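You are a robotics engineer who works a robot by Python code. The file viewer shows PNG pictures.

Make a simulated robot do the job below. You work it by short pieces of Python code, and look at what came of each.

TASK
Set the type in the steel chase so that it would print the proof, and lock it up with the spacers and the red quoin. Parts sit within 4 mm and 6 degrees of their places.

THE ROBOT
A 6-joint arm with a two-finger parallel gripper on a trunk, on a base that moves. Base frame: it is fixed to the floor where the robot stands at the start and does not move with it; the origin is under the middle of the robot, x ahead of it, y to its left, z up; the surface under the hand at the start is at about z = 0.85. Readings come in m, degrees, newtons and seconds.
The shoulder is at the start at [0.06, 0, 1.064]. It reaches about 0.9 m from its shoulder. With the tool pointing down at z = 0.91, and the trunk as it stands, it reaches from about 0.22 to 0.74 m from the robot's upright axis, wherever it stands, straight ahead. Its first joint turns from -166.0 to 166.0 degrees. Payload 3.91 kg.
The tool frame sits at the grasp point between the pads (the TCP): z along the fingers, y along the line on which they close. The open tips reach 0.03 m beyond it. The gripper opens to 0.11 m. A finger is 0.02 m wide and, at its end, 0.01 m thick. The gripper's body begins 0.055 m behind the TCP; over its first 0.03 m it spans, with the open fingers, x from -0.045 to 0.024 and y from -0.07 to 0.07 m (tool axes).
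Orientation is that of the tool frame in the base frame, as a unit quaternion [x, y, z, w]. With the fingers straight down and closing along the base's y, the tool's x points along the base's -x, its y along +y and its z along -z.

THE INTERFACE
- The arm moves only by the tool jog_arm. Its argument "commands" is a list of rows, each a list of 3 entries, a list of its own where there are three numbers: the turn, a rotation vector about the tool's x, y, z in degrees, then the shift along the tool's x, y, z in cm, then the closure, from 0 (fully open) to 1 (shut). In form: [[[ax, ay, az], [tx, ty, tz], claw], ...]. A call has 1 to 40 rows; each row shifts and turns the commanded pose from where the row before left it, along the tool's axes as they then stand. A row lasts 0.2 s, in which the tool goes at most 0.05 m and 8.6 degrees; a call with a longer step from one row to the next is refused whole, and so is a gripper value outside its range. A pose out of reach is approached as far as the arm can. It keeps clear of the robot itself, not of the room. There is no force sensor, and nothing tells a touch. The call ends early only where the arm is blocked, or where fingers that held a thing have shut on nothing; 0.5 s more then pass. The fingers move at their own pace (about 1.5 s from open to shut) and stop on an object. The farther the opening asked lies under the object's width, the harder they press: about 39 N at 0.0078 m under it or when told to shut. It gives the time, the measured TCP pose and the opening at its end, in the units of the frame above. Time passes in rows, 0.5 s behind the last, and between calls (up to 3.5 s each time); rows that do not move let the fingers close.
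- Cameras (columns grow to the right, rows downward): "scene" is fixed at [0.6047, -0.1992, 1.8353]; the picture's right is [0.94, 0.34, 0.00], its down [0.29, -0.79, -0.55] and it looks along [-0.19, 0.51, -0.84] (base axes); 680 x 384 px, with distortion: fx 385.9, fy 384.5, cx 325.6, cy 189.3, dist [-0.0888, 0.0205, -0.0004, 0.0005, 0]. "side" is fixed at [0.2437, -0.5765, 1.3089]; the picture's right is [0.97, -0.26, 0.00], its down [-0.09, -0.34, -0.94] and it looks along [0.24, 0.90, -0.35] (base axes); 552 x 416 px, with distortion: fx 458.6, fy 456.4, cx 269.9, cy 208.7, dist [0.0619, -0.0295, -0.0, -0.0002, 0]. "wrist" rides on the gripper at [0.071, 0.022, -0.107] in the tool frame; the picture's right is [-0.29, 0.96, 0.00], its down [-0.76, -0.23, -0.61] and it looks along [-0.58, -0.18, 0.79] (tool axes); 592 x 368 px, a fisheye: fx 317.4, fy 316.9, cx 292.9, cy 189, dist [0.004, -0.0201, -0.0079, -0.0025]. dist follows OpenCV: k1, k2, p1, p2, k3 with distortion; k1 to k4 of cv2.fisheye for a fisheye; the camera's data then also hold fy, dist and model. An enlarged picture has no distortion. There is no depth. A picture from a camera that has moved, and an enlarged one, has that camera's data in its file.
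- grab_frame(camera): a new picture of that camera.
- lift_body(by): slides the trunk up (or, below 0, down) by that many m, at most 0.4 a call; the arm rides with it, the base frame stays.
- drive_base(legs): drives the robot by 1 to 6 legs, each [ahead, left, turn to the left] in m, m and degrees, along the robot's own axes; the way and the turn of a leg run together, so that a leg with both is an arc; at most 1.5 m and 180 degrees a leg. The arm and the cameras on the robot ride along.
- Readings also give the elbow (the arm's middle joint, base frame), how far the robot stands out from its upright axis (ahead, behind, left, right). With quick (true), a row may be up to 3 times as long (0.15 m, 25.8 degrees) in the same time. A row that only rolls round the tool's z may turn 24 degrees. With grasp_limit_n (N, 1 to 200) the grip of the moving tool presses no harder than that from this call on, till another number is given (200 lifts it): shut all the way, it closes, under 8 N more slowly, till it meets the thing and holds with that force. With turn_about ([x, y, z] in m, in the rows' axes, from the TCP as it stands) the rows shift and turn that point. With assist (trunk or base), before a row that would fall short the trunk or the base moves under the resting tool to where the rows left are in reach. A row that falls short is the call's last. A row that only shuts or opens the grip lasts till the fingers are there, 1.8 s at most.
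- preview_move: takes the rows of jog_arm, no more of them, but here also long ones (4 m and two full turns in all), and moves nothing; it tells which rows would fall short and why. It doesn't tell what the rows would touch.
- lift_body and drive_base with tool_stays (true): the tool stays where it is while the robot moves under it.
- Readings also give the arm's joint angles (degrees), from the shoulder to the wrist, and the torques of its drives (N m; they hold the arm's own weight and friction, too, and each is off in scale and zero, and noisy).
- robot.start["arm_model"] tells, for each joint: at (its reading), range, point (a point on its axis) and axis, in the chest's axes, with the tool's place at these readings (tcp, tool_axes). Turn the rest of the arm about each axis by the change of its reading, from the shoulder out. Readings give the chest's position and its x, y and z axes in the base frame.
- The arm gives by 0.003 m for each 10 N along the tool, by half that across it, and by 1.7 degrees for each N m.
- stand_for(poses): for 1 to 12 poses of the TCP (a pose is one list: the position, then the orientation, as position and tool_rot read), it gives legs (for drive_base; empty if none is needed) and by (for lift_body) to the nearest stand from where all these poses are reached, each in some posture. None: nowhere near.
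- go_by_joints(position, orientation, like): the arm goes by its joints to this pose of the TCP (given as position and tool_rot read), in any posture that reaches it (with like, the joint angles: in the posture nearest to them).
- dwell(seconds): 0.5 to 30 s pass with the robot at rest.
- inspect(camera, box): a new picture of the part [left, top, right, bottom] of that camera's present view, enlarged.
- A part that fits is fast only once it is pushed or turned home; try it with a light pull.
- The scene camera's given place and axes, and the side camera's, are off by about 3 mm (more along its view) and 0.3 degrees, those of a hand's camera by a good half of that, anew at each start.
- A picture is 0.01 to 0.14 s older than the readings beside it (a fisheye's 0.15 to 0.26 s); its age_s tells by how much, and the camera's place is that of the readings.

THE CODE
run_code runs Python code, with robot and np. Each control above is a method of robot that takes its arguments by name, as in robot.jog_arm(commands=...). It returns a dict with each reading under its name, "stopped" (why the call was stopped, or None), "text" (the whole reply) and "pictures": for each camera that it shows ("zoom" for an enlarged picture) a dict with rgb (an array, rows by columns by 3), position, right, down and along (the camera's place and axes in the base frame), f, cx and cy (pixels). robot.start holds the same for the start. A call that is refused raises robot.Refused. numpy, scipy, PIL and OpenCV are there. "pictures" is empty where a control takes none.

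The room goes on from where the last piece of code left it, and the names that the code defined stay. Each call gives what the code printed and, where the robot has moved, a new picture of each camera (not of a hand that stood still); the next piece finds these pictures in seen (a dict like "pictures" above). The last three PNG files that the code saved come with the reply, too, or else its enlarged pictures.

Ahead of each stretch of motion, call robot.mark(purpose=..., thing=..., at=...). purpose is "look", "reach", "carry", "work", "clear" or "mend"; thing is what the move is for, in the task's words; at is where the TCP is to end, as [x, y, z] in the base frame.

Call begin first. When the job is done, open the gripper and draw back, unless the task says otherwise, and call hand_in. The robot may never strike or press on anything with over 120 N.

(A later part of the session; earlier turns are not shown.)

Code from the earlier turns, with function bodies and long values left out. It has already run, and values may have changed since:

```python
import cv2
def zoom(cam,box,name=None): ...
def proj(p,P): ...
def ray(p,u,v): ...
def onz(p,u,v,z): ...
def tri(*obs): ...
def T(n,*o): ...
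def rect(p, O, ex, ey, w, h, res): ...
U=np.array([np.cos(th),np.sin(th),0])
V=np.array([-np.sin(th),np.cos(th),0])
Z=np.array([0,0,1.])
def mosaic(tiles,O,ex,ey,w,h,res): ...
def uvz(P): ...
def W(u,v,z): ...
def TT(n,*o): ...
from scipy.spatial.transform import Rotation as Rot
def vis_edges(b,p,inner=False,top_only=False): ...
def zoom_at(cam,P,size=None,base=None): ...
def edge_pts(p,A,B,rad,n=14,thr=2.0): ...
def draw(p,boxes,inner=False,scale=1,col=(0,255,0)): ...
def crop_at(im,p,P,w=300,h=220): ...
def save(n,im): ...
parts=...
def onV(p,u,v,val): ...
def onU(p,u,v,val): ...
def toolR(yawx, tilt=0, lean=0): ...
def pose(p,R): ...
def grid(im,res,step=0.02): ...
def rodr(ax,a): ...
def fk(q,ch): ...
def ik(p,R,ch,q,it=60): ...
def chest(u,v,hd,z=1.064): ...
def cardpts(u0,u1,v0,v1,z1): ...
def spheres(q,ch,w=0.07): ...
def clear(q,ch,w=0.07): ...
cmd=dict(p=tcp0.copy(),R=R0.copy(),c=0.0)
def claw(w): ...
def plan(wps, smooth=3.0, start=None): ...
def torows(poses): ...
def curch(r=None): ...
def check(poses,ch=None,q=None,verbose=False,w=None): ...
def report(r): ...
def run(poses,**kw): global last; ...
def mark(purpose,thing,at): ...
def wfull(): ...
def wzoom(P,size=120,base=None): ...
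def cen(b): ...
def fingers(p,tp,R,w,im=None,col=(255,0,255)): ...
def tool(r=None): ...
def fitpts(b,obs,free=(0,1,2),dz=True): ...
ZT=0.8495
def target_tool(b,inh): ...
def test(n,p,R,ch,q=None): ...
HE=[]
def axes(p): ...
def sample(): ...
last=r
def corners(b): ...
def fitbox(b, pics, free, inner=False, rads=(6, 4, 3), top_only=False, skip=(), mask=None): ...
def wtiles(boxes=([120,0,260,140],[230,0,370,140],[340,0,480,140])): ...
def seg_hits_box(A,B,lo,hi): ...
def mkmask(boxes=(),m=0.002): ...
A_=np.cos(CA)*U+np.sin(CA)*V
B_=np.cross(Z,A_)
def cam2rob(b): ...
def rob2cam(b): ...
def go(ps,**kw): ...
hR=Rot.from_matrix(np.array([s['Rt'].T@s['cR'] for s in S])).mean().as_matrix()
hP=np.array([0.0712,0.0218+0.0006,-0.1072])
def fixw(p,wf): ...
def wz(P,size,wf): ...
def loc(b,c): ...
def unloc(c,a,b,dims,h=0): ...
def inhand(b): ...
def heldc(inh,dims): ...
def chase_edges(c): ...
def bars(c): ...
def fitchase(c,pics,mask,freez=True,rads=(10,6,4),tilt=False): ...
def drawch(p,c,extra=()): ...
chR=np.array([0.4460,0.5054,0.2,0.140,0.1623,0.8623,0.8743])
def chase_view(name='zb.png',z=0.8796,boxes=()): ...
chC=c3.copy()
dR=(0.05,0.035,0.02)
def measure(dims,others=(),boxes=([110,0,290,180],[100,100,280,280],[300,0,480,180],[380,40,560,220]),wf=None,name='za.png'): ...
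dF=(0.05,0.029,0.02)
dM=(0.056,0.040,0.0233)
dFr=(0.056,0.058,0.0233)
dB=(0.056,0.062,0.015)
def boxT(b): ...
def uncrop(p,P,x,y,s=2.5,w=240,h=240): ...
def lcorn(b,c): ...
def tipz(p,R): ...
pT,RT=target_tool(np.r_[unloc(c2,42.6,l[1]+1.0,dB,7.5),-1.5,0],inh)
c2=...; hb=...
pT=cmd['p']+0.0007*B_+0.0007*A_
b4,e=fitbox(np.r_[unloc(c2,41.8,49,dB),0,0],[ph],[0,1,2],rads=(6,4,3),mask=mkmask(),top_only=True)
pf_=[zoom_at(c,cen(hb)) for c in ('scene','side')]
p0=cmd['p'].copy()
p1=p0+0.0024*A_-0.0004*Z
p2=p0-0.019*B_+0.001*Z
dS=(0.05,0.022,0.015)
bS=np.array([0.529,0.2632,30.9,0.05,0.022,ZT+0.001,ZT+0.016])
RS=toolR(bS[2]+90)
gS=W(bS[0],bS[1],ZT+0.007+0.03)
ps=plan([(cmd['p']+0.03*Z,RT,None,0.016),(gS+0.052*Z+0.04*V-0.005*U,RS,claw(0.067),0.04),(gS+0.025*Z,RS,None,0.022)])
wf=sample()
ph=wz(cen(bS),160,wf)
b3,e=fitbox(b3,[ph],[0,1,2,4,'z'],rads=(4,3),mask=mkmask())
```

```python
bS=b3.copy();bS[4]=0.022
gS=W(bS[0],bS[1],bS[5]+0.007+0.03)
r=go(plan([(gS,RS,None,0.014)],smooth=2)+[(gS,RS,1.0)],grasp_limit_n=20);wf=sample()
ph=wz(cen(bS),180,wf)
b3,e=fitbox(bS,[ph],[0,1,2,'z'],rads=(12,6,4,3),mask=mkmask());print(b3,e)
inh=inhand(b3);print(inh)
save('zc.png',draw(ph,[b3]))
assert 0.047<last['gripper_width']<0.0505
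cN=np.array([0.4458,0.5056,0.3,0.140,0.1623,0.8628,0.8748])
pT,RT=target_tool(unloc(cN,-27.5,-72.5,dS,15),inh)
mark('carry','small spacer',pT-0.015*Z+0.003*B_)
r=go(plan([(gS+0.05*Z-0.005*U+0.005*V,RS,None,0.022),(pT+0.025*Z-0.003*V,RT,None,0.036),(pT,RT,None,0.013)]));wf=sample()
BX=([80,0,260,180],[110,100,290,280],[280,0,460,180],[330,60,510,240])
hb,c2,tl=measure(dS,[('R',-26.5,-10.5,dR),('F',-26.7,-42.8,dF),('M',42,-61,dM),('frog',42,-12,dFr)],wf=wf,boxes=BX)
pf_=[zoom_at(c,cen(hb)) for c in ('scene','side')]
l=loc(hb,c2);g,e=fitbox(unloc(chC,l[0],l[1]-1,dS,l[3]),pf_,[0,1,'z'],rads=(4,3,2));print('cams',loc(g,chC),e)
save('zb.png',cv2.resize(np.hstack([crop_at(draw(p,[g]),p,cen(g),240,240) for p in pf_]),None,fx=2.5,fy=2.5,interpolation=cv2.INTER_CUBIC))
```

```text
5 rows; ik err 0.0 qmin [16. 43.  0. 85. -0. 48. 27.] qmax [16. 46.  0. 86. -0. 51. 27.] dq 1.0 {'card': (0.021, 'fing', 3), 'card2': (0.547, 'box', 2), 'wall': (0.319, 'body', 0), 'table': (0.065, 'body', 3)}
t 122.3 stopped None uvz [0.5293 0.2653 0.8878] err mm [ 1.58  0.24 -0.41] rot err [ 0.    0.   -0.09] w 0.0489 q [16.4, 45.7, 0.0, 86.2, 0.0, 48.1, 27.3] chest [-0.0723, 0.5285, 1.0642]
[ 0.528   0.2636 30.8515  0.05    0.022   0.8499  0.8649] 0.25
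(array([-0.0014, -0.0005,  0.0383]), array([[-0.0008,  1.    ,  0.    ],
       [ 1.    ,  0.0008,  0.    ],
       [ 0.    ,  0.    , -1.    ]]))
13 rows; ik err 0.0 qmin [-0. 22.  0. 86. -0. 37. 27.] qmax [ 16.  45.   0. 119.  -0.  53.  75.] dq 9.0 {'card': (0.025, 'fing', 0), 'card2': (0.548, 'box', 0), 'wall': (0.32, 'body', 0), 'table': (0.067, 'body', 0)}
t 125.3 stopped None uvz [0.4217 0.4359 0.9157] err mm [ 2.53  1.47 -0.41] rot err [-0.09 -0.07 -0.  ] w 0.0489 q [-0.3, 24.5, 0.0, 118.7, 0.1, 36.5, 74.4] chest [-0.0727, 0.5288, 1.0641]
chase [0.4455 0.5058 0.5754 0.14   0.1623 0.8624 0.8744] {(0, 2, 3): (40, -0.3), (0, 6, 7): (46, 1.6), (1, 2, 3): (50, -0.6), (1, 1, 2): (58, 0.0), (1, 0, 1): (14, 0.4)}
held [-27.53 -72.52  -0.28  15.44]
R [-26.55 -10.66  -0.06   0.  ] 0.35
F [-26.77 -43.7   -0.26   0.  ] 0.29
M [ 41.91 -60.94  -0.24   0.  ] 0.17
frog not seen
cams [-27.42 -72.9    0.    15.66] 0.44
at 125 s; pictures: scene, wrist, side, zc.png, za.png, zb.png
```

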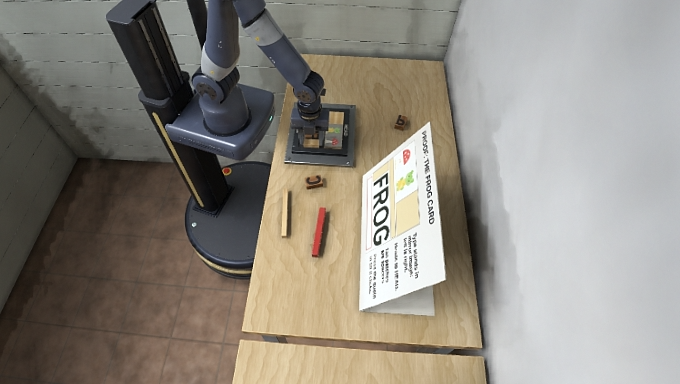

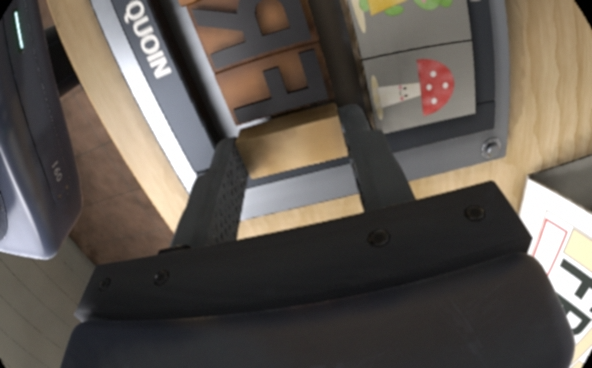

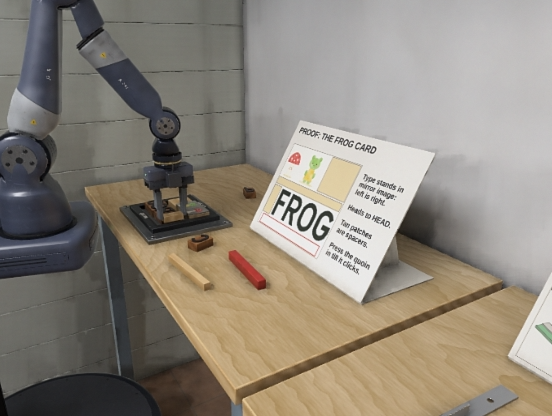

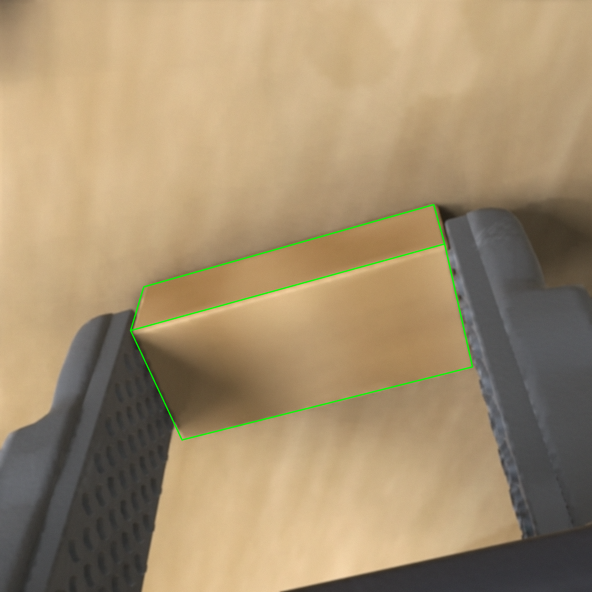

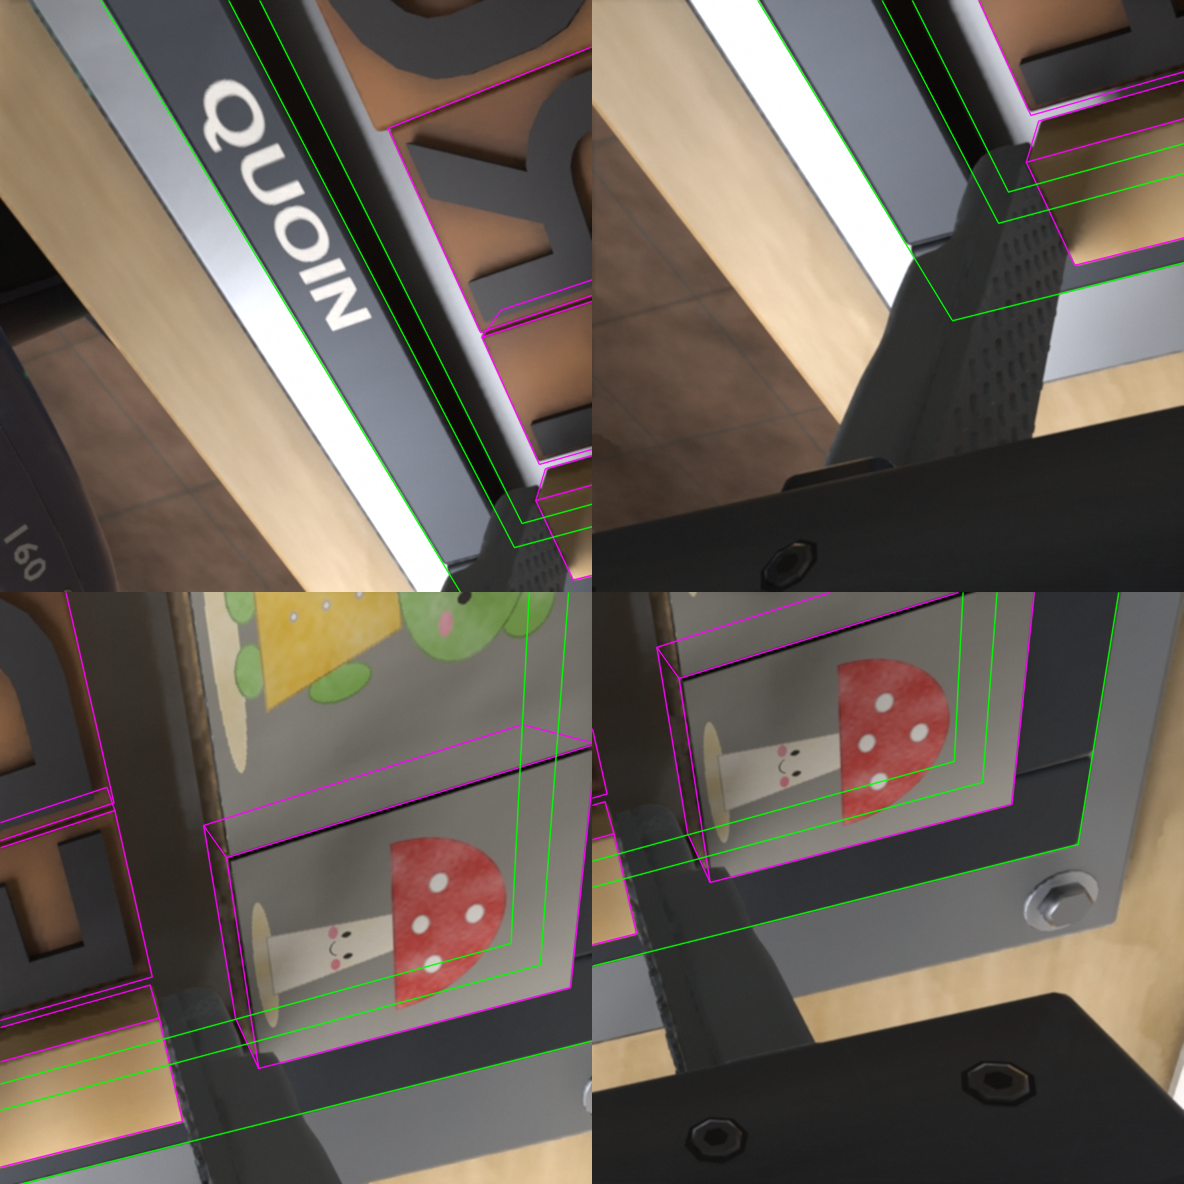

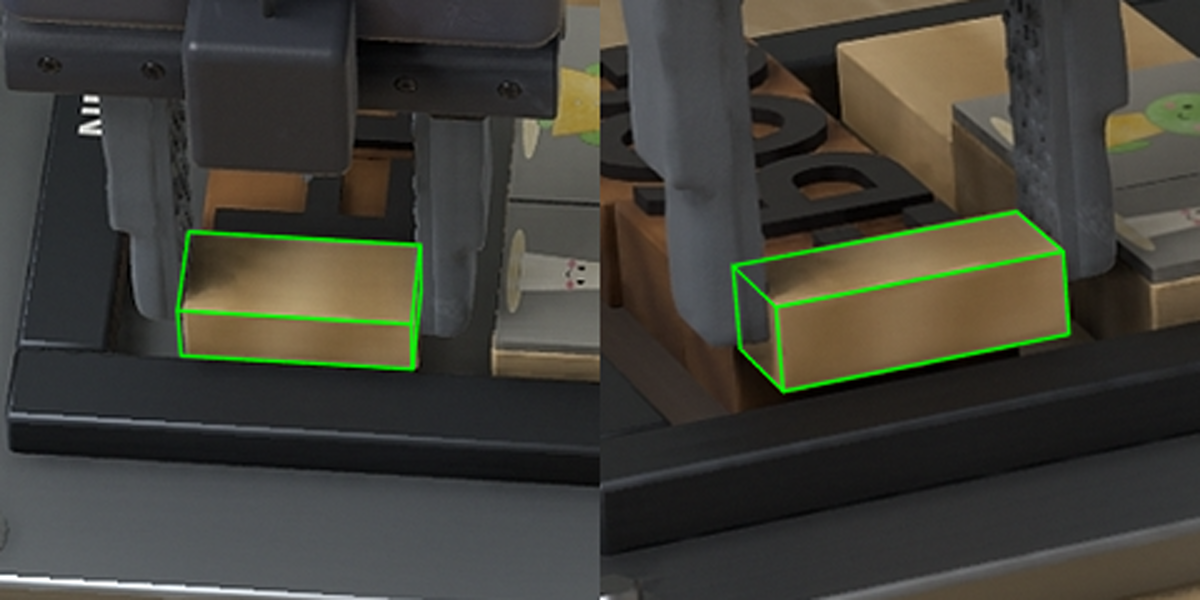

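```python
p0=cmd['p'].copy();RT=rodr(Z,np.radians(0.15))@cmd['R']
pT=p0+0.0047*B_-0.0015*Z
r=run(plan([(pT,RT,None,0.003)],smooth=1));wf=sample()
hb,c2,tl=measure(dS,[('R',-26.5,-10.5,dR),('F',-26.7,-42.8,dF),('M',42,-61,dM)],wf=wf,boxes=BX)
pf_=[zoom_at(c,cen(hb)) for c in ('scene','side')]
l=loc(hb,c2);g,e=fitbox(unloc(chC,l[0],l[1]-0.5,dS,l[3]),pf_,[0,1,'z'],rads=(4,3,2));print('cams',loc(g,chC),e)
save('zb.png',cv2.resize(np.hstack([crop_at(draw(p,[g]),p,cen(g),240,240) for p in pf_]),None,fx=2.5,fy=2.5,interpolation=cv2.INTER_CUBIC))
```

```text
t 126.0 stopped None uvz [0.4205 0.4378 0.9159] err mm [ 1.32 -1.33  1.29] rot err [-0.09 -0.07 -0.15] w 0.0489 q [-1.1, 24.6, 0.0, 119.0, -0.1, 36.2, 75.3] chest [-0.0726, 0.5287, 1.0641]
chase [0.4452 0.5023 0.6166 0.14   0.1623 0.8617 0.8737] {(0, 2, 3): (38, -0.2), (0, 6, 7): (48, 1.7), (1, 2, 3): (50, -0.7), (0, 4, 5): (1, -1.6), (1, 0, 1): (15, 0.6), (1, 1, 2): (3, -0.3)}
held [-27.23 -64.4   -0.17  14.64]
R [-26.51 -10.08   0.22   0.  ] 0.54
F [-26.73 -42.82  -0.04   0.  ] 0.33
M [ 41.93 -60.39  -0.36   0.  ] 0.22
cams [-26.73 -66.04   0.    13.41] 0.57
at 126 s; pictures: scene, wrist, side, za.png, zb.png
```

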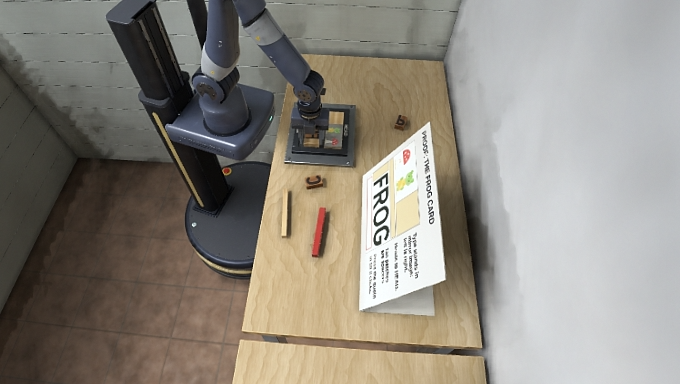

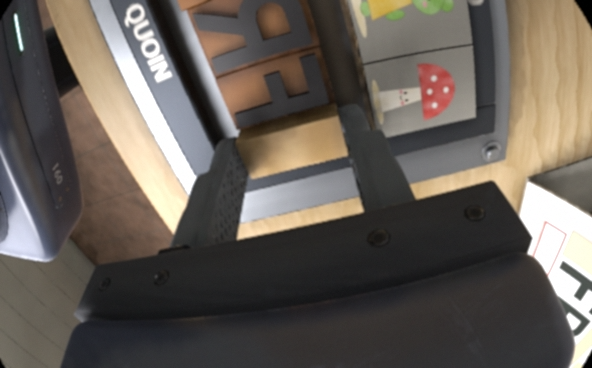

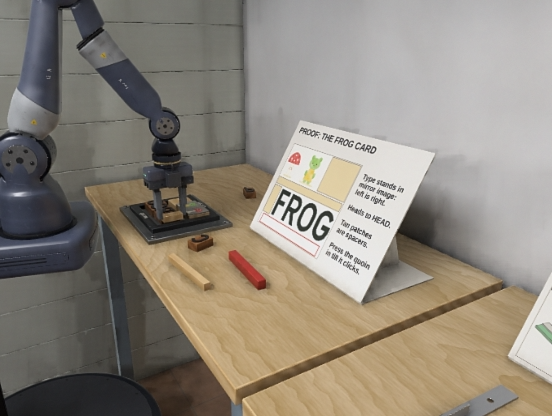

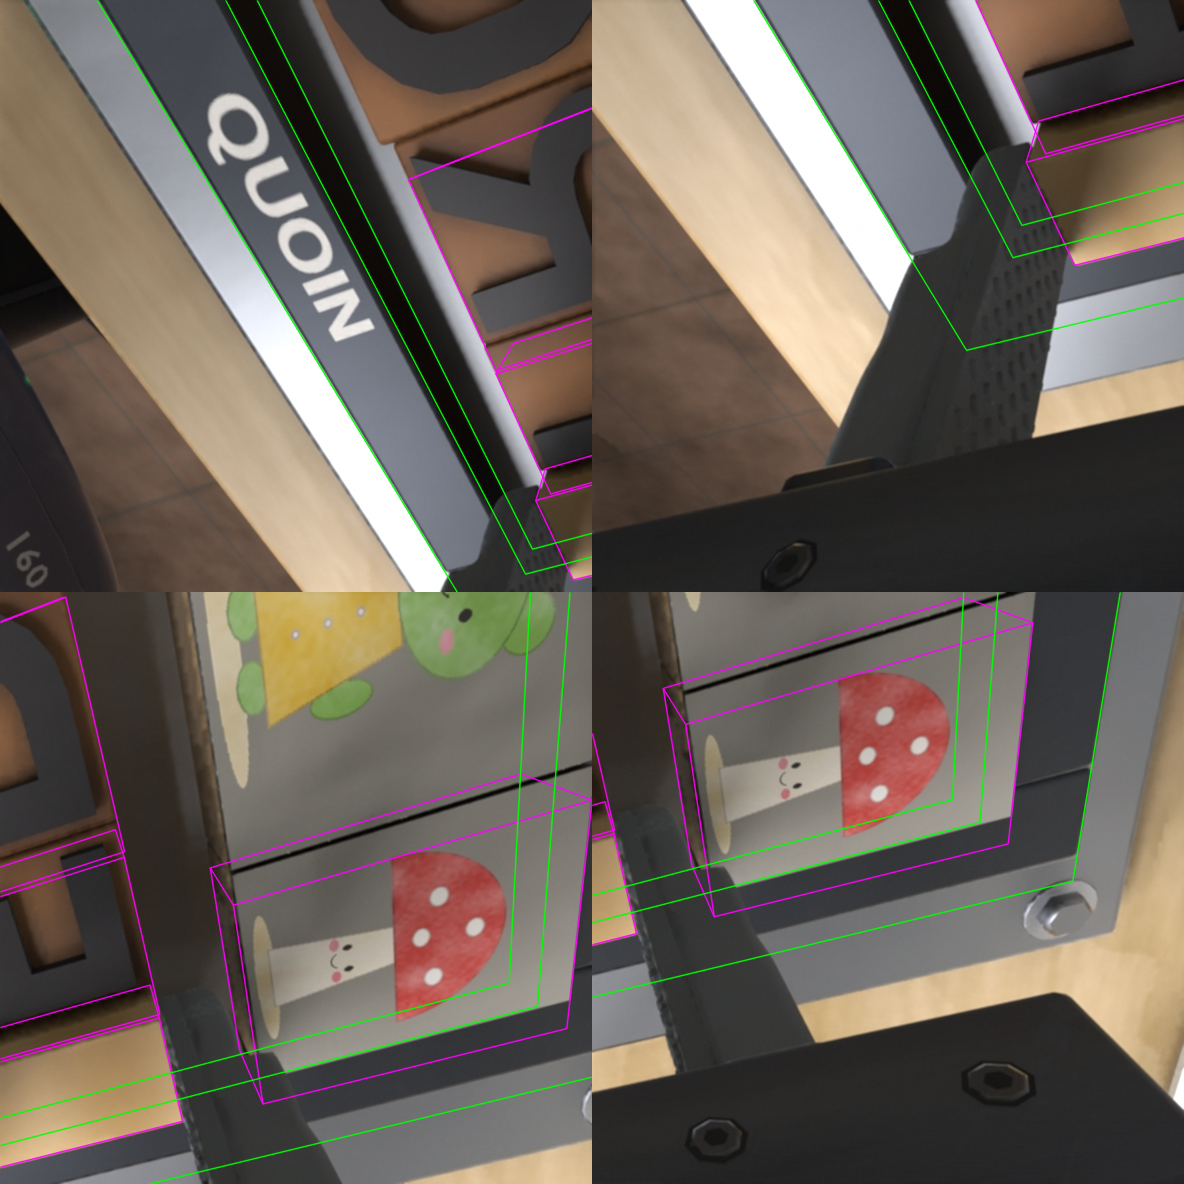

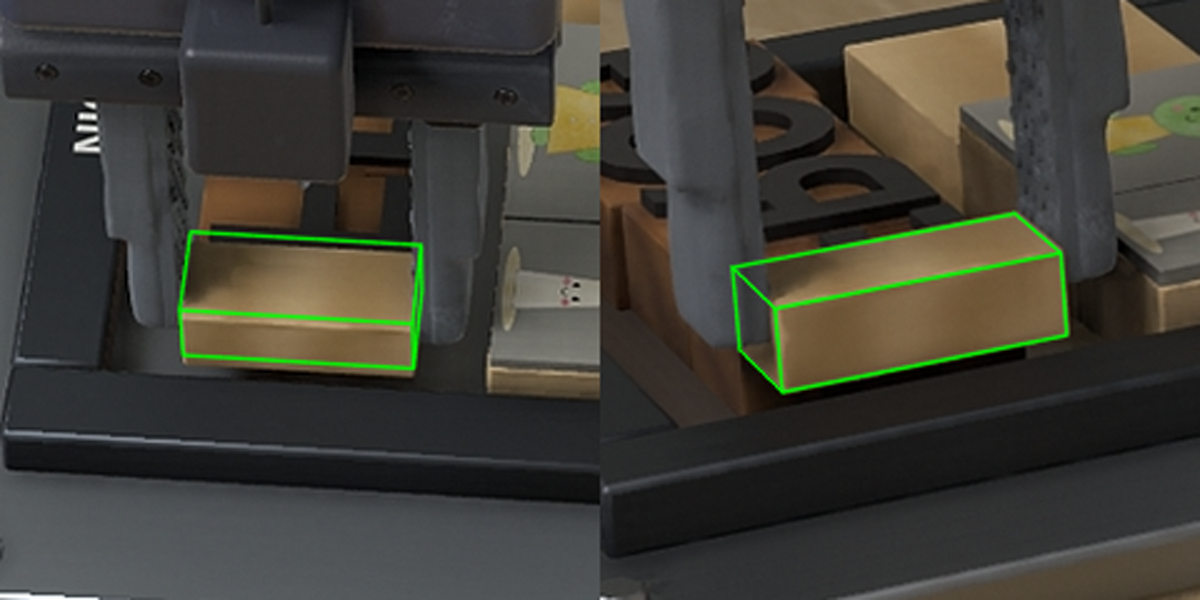

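```python
def measure(dims,others=(),boxes=BX,wf=None,name='za.png',c0=None,rads=(8,5,4)):
    c0=chR if c0 is None else c0
    hb=heldc(inh,dims)
    tl=[fixw(p,wf) for p in wtiles(boxes)]
    ob=[unloc(c0,a,b,d) for n,a,b,d in others]
    hi=lambda b:np.r_[b[:6],b[6]+0.002]
    c2,det=fitchase(c0,tl,mkmask([hi(x) for x in [hb]+ob],0.0008),rads=rads);print('chase',c2,det);print('held',loc(hb,c2))
    fo=[]
    for k,(n,a,b,d) in enumerate(others):
        try:
            g,e=fitbox(unloc(c2,a,b,d),tl,[0,1,2],rads=(8,5,3),mask=mkmask([hi(hb)],0.0),top_only=True);print(n,loc(g,c2),e);fo.append(g)
        except Exception as ex_: print(n,'not seen')
    save(name,np.vstack([np.hstack([drawch(p,c2,[hb]+fo) for p in tl[i:i+2]]) for i in (0,2)]))
    return hb,c2,tl
c0=np.array([0.4454,0.5072,0.6,0.140,0.1623,0.862,0.874])
hb,c2,tl=measure(dS,[('R',-26.5,-10.5,dR),('F',-26.7,-42.8,dF),('M',42,-61,dM)],wf=wf,c0=c0,rads=(6,4))
l=loc(hb,c2);g,e=fitbox(unloc(chC,l[0],l[1]-0.5,dS,l[3]),pf_,[0,1,'z'],rads=(4,3,2));print('cams',loc(g,chC),e)
```

```text
chase [0.4451 0.5085 0.6777 0.14   0.1623 0.8616 0.8736] {(0, 2, 3): (43, -0.4), (0, 6, 7): (48, 1.8), (1, 2, 3): (51, -0.6), (1, 1, 2): (57, 0.1), (0, 4, 5): (1, 3.0), (1, 0, 1): (15, 0.3)}
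held [-27.3  -70.57  -0.23  14.65]
R [-26.54 -10.75  -0.08   0.  ] 0.49
F [-26.76 -42.93  -0.25   0.  ] 0.36
M [ 41.9  -60.99  -0.24   0.  ] 0.24
cams [-27.42 -69.63   0.    14.78] 0.28
at 126 s; pictures: za.png
```

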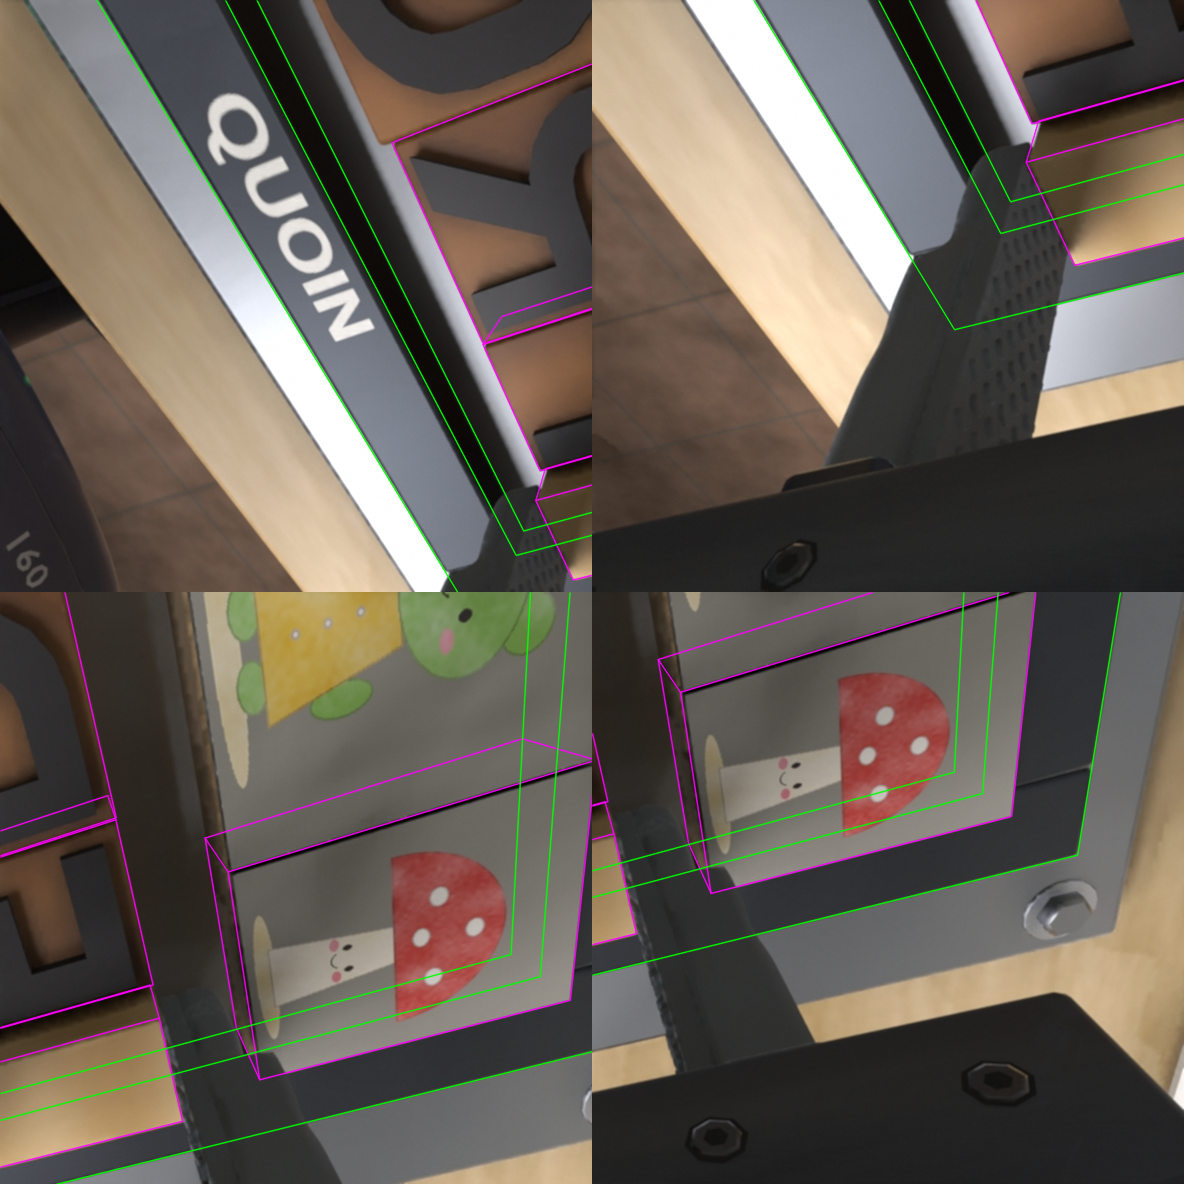

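```python
print(last['joint torques'],last['joint angles'])
for s in HE[-12:]:
    print(np.round(1000*uvz(s['tp']-s['p']),1),np.round(1000*uvz(s['cp']-s['p']-s['R']@hP),1),np.round(1000*uvz(s['pf']-s['p']),1),np.round(uvz(Rot.from_matrix(s['cR']@hR.T@s['R'].T).as_rotvec(degrees=True)),2))
p=zoom('wrist',[205,95,305,195]);save('za.png',np.hstack([p['rgb'],zoom('wrist',[280,65,380,165])['rgb']]))
```

```text
[-1.79, -13.88, 0.7, -2.53, 0.47, 0.16, -0.05] [-1.1, 24.6, 0.0, 119.0, -0.1, 36.2, 75.3]
[ 0.4  0.  -1.8] [ 1.1 -0.5 -0.7] [-0.3 -2.  -1.6] [ 0.1  -0.42  0.07]
[ 1.2 -1.  -1.6] [ 0.9 -0.5 -0.7] [ 0.2 -2.1 -0.9] [ 0.04 -0.21 -0.03]
[-0.   0.7 -1.2] [-0.1 -0.4 -2. ] [ 1.3 -0.8 -1.2] [ 0.03 -0.31 -0.11]
[ 1.7 -0.   1.6] [-0.2  1.1  1.2] [ 1.9 -0.4  0.9] [ 0.01 -0.47  0.13]
[ 0.4  1.5 -2.4] [ 0.4  1.7 -0. ] [ 1.3  0.7 -1.1] [ 0.23 -0.46 -0.08]
[ 0.7  0.3 -0.8] [-0.8  0.1 -0.6] [ 1.2 -0.2 -1.1] [ 0.13 -0.42 -0.11]
[ 0.9 -0.8 -0.9] [ 1.  -0.8 -2.3] [ 1.8 -1.8 -1.4] [ 0.11 -0.31 -0.17]
[1.8 0.4 0.4] [-0.  -1.1 -0.4] [ 1.6 -1.4 -0.2] [ 0.08 -0.33 -0.04]
[ 0.6 -1.4 -0.6] [-0.7 -0.4 -1. ] [ 0.1 -1.7  0.3] [-0.13 -0.17 -0.12]
[ 1.6  0.2 -0.4] [ 1.4 -0.6  0.6] [-0.1 -1.  -0.2] [ 0.01 -0.11 -0.25]
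[ 2.5  1.5 -0.4] [-0.1  0.4 -0.2] [ 1.  -0.8 -0.2] [ 0.06 -0.2  -0.1 ]
[ 1.3 -1.3  1.3] [ 0.1 -0.3 -0. ] [ 0.3 -1.5 -0.2] [-0.15 -0.19 -0.15]
at 126 s; pictures: za.png
```

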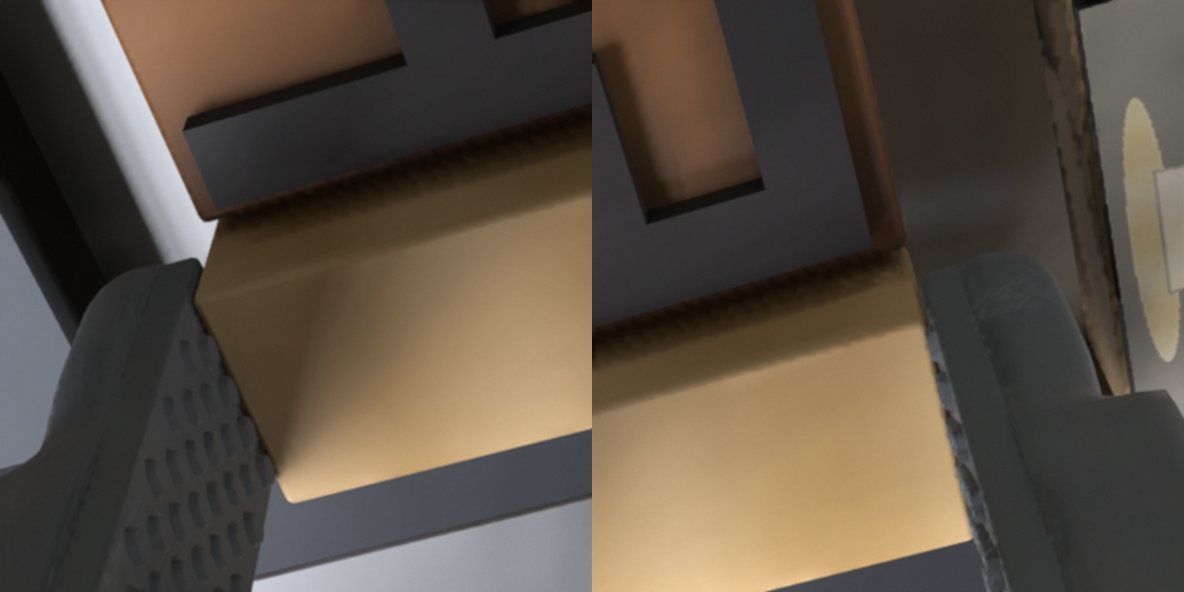

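```python
p0=cmd['p'].copy()
p1=p0+0.0013*B_;pT=p1-0.006*Z
r=run(plan([(p1,RT,None,0.002),(pT,RT,None,0.004)],smooth=1));wf=sample();print(last['joint torques'])
hb,c2,tl=measure(dS,[('R',-26.5,-10.5,dR),('F',-26.7,-42.8,dF),('M',42,-61,dM)],wf=wf,c0=c2,rads=(10,6,4))
ph=wz(cen(hb),180,wf)
b4,e=fitbox(np.r_[hb,0,0],[ph],[0,1,2,7,'z'],rads=(6,4,3),mask=mkmask(),top_only=True);print(loc(b4,c2),b4[7:],e)
pf_=[zoom_at(c,cen(hb)) for c in ('scene','side')]
l=loc(hb,c2);g,e=fitbox(unloc(chC,l[0],l[1],dS,l[3]),pf_,[0,1,'z'],rads=(4,3,2),top_only=True);print('cams',loc(g,chC),e)
save('zb.png',cv2.resize(np.hstack([crop_at(draw(p,[g]),p,cen(g),240,240) for p in pf_]),None,fx=2.5,fy=2.5,interpolation=cv2.INTER_CUBIC))
```

```text
t 127.1 stopped None uvz [0.4207 0.4385 0.9106] err mm [ 1.55 -1.86  1.99] rot err [-0.27 -0.21 -0.15] w 0.0489 q [-1.3, 25.4, 0.0, 119.2, -0.4, 34.9, 75.8] chest [-0.0725, 0.5282, 1.0641]
[-2.35, -12.34, 0.94, -1.3, 1.2, 0.35, -0.03]
chase [0.4446 0.5084 0.7458 0.14   0.1623 0.8605 0.8725] {(0, 2, 3): (35, -0.2), (0, 6, 7): (47, 1.8), (1, 2, 3): (53, -0.7), (1, 1, 2): (48, -0.1), (0, 4, 5): (2, -0.3), (1, 0, 1): (15, 0.4)}
held [-26.85 -69.14  -0.3    9.84]
R [-26.39 -10.54  -0.32   0.  ] 0.49
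F [-26.6  -42.09  -0.21   0.  ] 0.35
M [ 42.   -61.22  -0.29   0.  ] 0.08
[-26.45 -82.85  -0.17  -6.81] [-15.1681   0.    ] 0.1
cams [-27.22 -69.34   0.     9.69] 0.25
at 127 s; pictures: scene, wrist, side, za.png, zb.png
```

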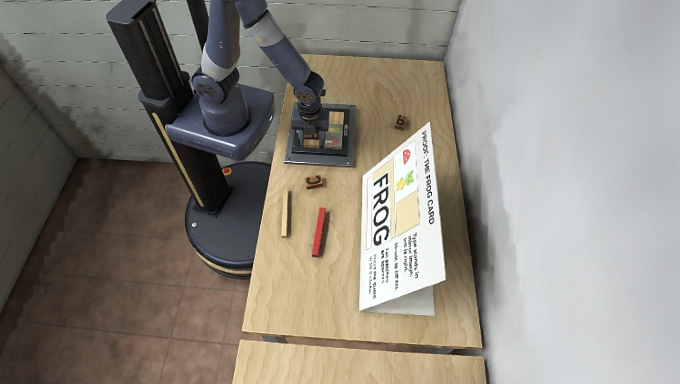

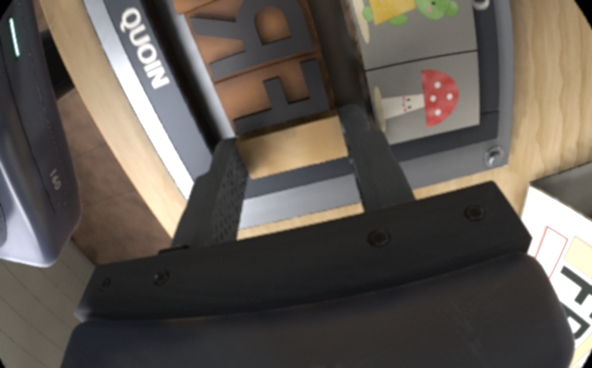

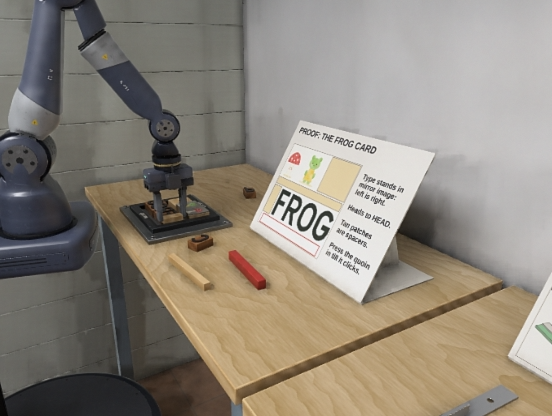

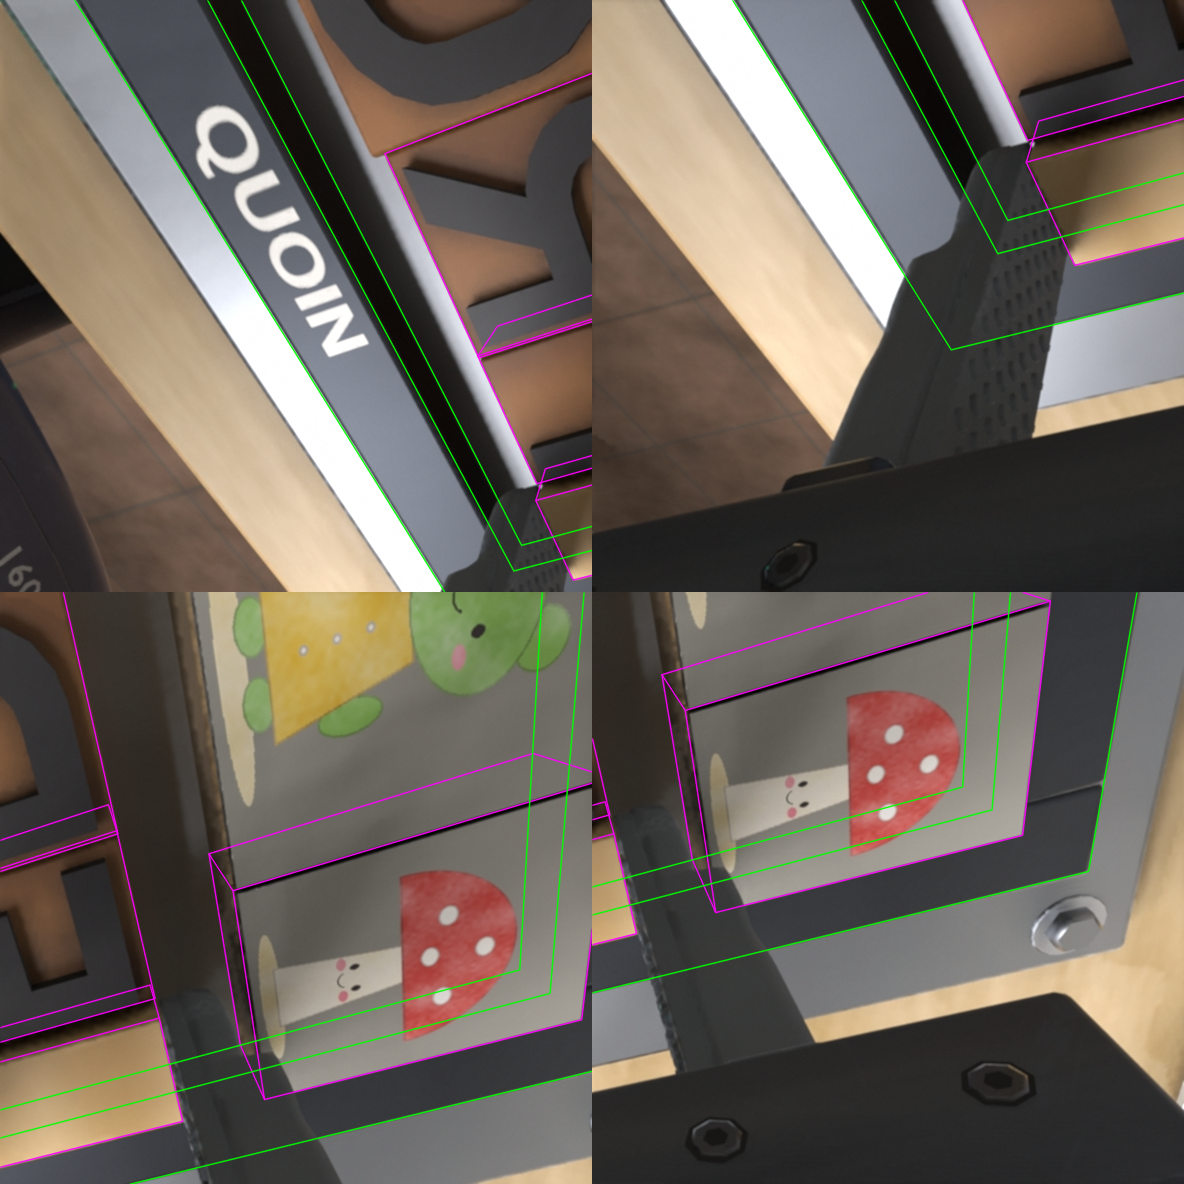

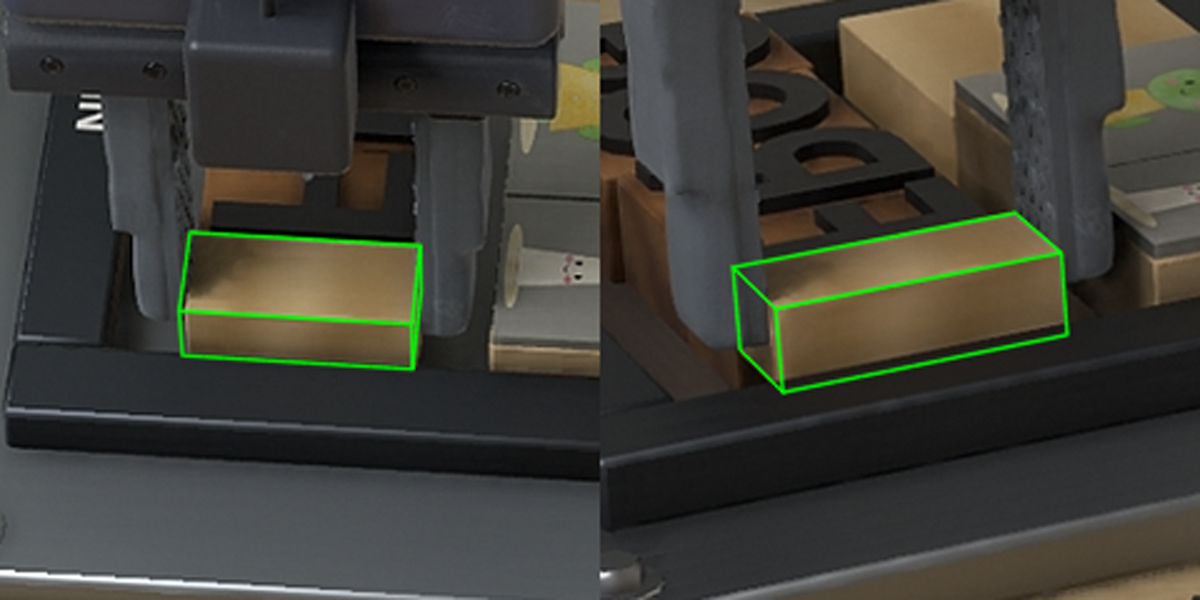

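```python
p0=cmd['p'].copy()
p1=p0-0.0014*B_-0.001*Z;pT=p1-0.0078*Z-0.0004*A_
r=run(plan([(p1,RT,None,0.003),(pT,RT,None,0.005)],smooth=1));wf=sample();print(last['joint torques'])
hb,c2,tl=measure(dS,[('R',-26.5,-10.5,dR),('F',-26.7,-42.8,dF),('M',42,-61,dM)],wf=wf,c0=np.array([0.4454,0.5072,0.6,0.140,0.1623,0.862,0.874]),rads=(10,6,4))
if loc(hb,c2)[3]<1.6:
    mark('clear','small spacer',pT+0.03*Z)
    r=run([(pT,RT,claw(0.054))])
pcs=chase_view('zc.png',z=0.8746)
```

```text
t 128.1 stopped None uvz [0.4209 0.4381 0.9002] err mm [ 2.12 -0.92  0.39] rot err [-0.18 -0.14 -0.22] w 0.0489 q [-1.1, 27.0, 0.0, 119.5, -0.1, 33.3, 75.4] chest [-0.0726, 0.5286, 1.0642]
[-1.56, -12.16, 0.78, -1.8, 0.25, 0.34, -0.09]
chase [0.4422 0.5037 0.6127 0.14   0.1623 0.8539 0.8659] {(0, 2, 3): (18, -2.0), (0, 6, 7): (47, -0.5), (1, 2, 3): (52, 0.5), (1, 1, 2): (45, -0.2), (0, 0, 1): (2, -3.8), (0, 4, 5): (2, -0.1), (1, 0, 1): (1, -0.8)}
held [-24.64 -65.87  -0.16   7.59]
R [-26.48  -9.27  -0.15   0.  ] 0.19
F [-26.68 -43.27  -0.28   0.  ] 0.12
M [ 42.54 -59.89  -0.05   0.  ] 0.08
at 128 s; pictures: scene, wrist, side, za.png, zc.png
```

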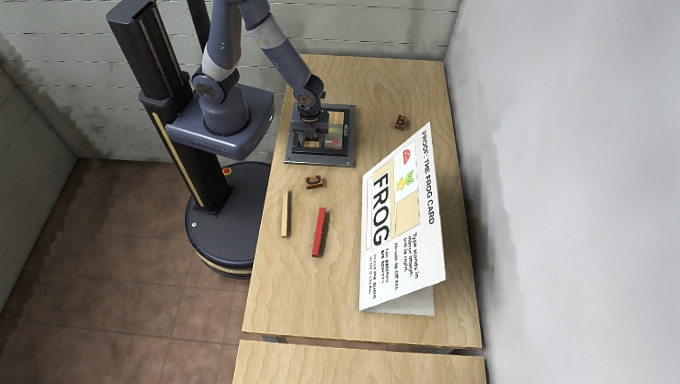

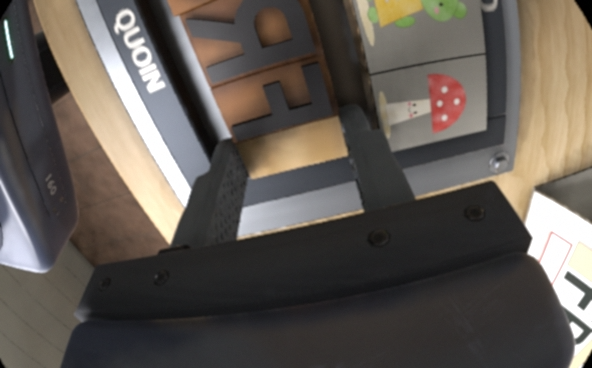

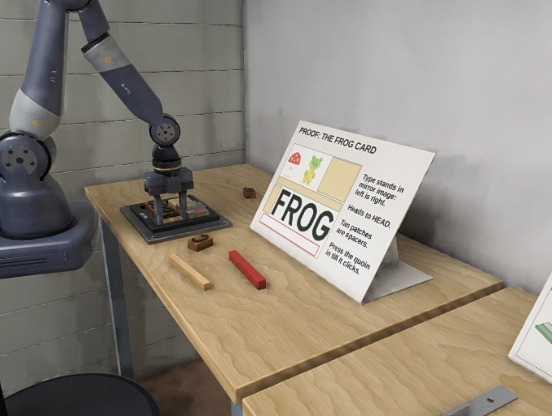

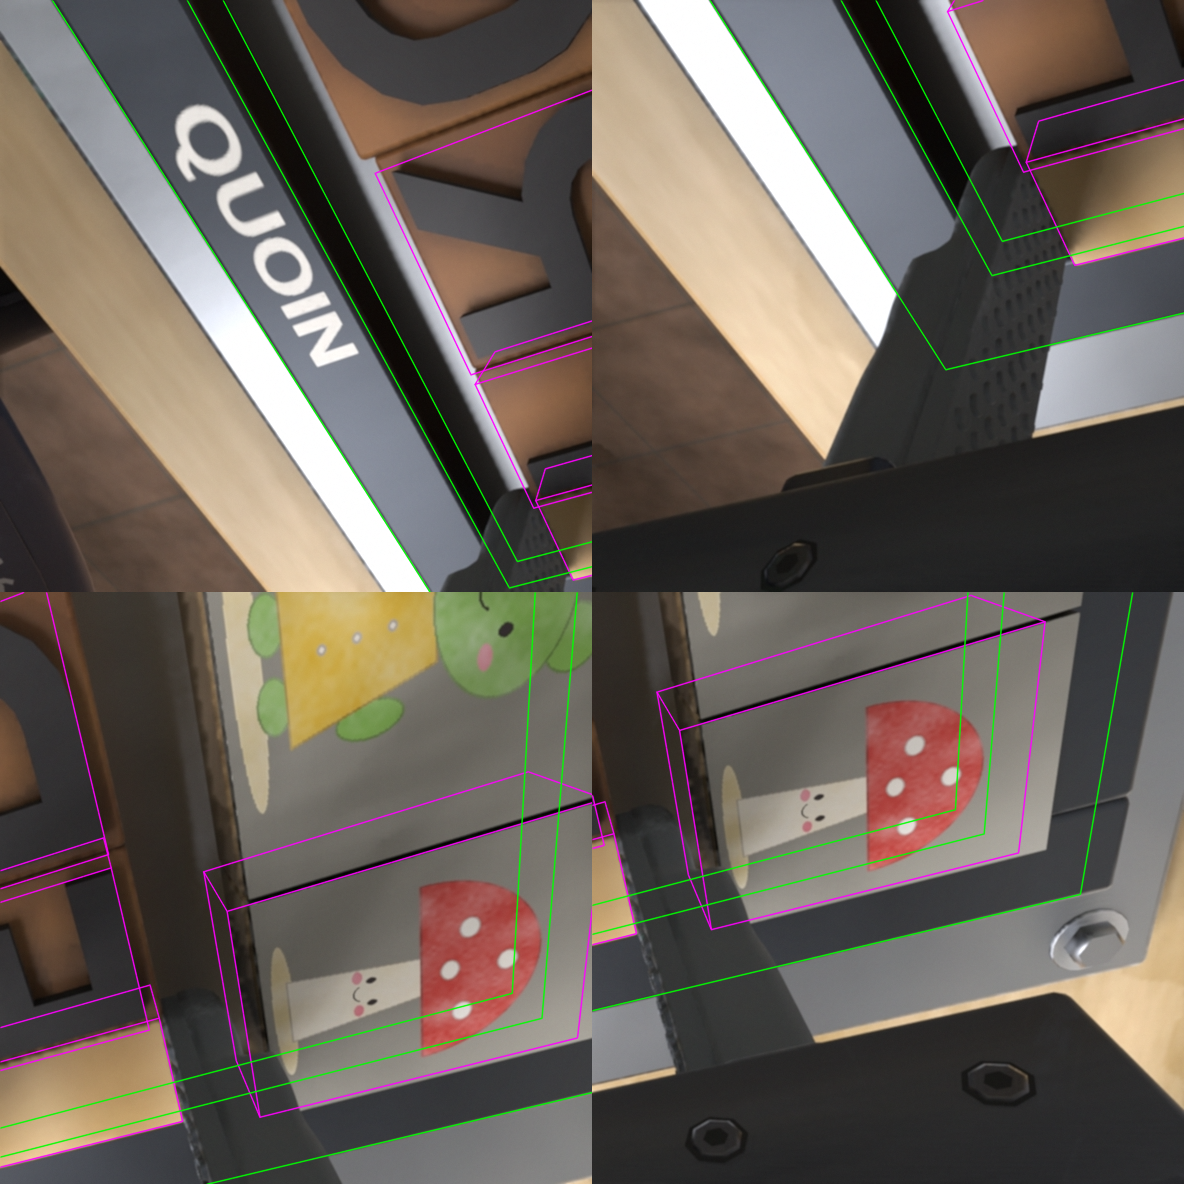

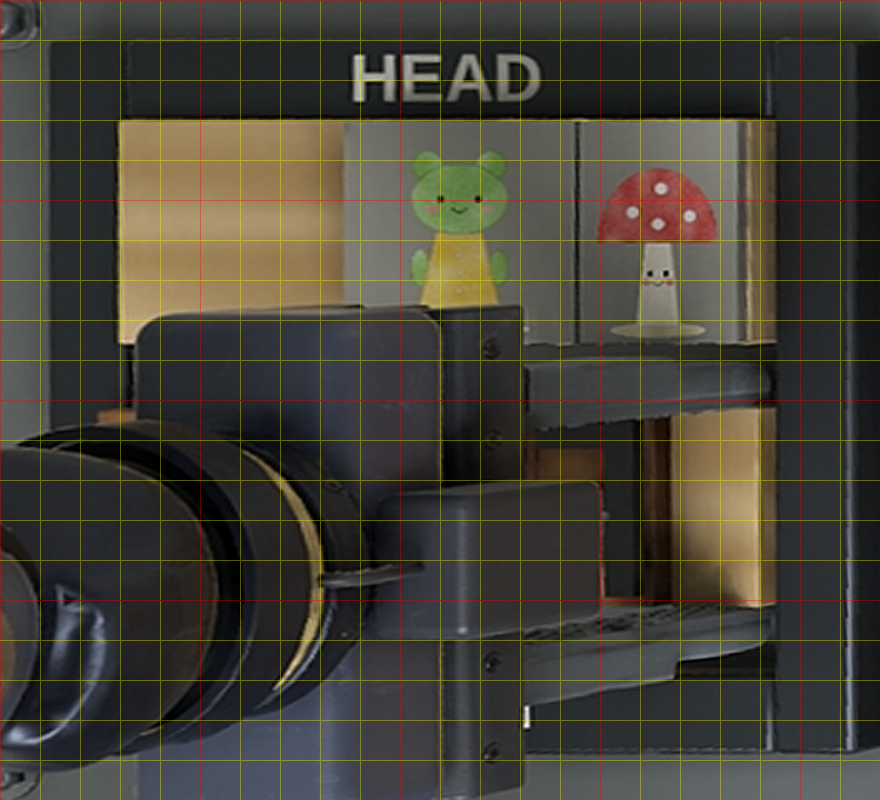

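```python
pT=cmd['p']-0.0008*A_-0.0004*B_
r=run([(pT,RT,1.0)])
mark('clear','small spacer',pT+0.035*Z)
r=run([(pT,RT,claw(0.054))])
dL=(0.014,0.160,0.015);bL=np.array([0.3653,0.1905,6.2,0.014,0.160,ZT+0.001,ZT+0.016])
RL=toolR(bL[2]+90);gL=W(bL[0],bL[1],ZT+0.011+0.03)+0.027*RL[:,0]
ps=plan([(pT+0.036*Z,RT,None,0.016),(gL+0.048*Z+0.04*V+0.01*U,RL,claw(0.032),0.04),(gL+0.02*Z,RL,None,0.022)])
mark('reach','long spacer',gL)
r=go(ps);wf=sample()
ph=fixw(zoom('wrist',[170,0,420,250]),wf)
b3,e=fitbox(bL,[ph],[0,1,2],rads=(14,8,4,3),mask=mkmask());print(b3,e)
b4,e=fitbox(b3,[ph],[0,1,2,'z'],rads=(4,3),mask=mkmask());print(b4,e)
save('za.png',draw(ph,[b3]))
pf_=[zoom_at(c,cen(bL)+0.01*Z) for c in ('scene','side')]
g=parts['long'];o=W(*(g[[0,1,5]]-b3[[0,1,5]]))
save('zb.png',np.hstack([fingers(p,cmd['p']+o,cmd['R'],last['gripper_width'],draw(p,[g]))[:385] for p in pf_]))
pcs=chase_view('zc.png')
```

```text
t 128.4 stopped None uvz [0.4209 0.4381 0.9002] err mm [ 2.92 -0.52  0.39] rot err [-0.18 -0.14 -0.22] w 0.0489 q [-1.1, 27.0, 0.0, 119.5, -0.1, 33.3, 75.5] chest [-0.0726, 0.5286, 1.0642]
t 129.0 stopped None uvz [0.4202 0.4386 0.8988] err mm [ 2.23 -0.02 -1.01] rot err [-0.25 -0.05  0.01] w 0.0542 q [-1.1, 27.2, 0.0, 119.6, -0.2, 33.0, 75.1] chest [-0.0726, 0.5287, 1.0641]
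13 rows; ik err 0.0 qmin [ -1.  21.   0. 105.  -0.  34.  32.] qmax [ 36.  33.   0. 120.  -0.  44.  75.] dq 8.0 {'card': (0.158, 'fing', 0), 'card2': (0.579, 'box', 12), 'wall': (0.424, 'body', 0), 'table': (0.078, 'body', 0)}
t 132.0 stopped None uvz [0.3628 0.218  0.9092] err mm [ 0.46  0.62 -1.3 ] rot err [ 0.05 -0.41 -0.19] w 0.0313 q [36.4, 33.2, 0.0, 104.9, 0.4, 41.6, 31.8] chest [-0.0726, 0.5282, 1.0641]
[0.3652 0.1905 6.1918 0.014  0.16   0.8505 0.8655] 0.51
[0.3651 0.1904 6.1824 0.014  0.16   0.8494 0.8644] 0.53
at 132 s; pictures: scene, wrist, side, za.png, zb.png, zc.png
```

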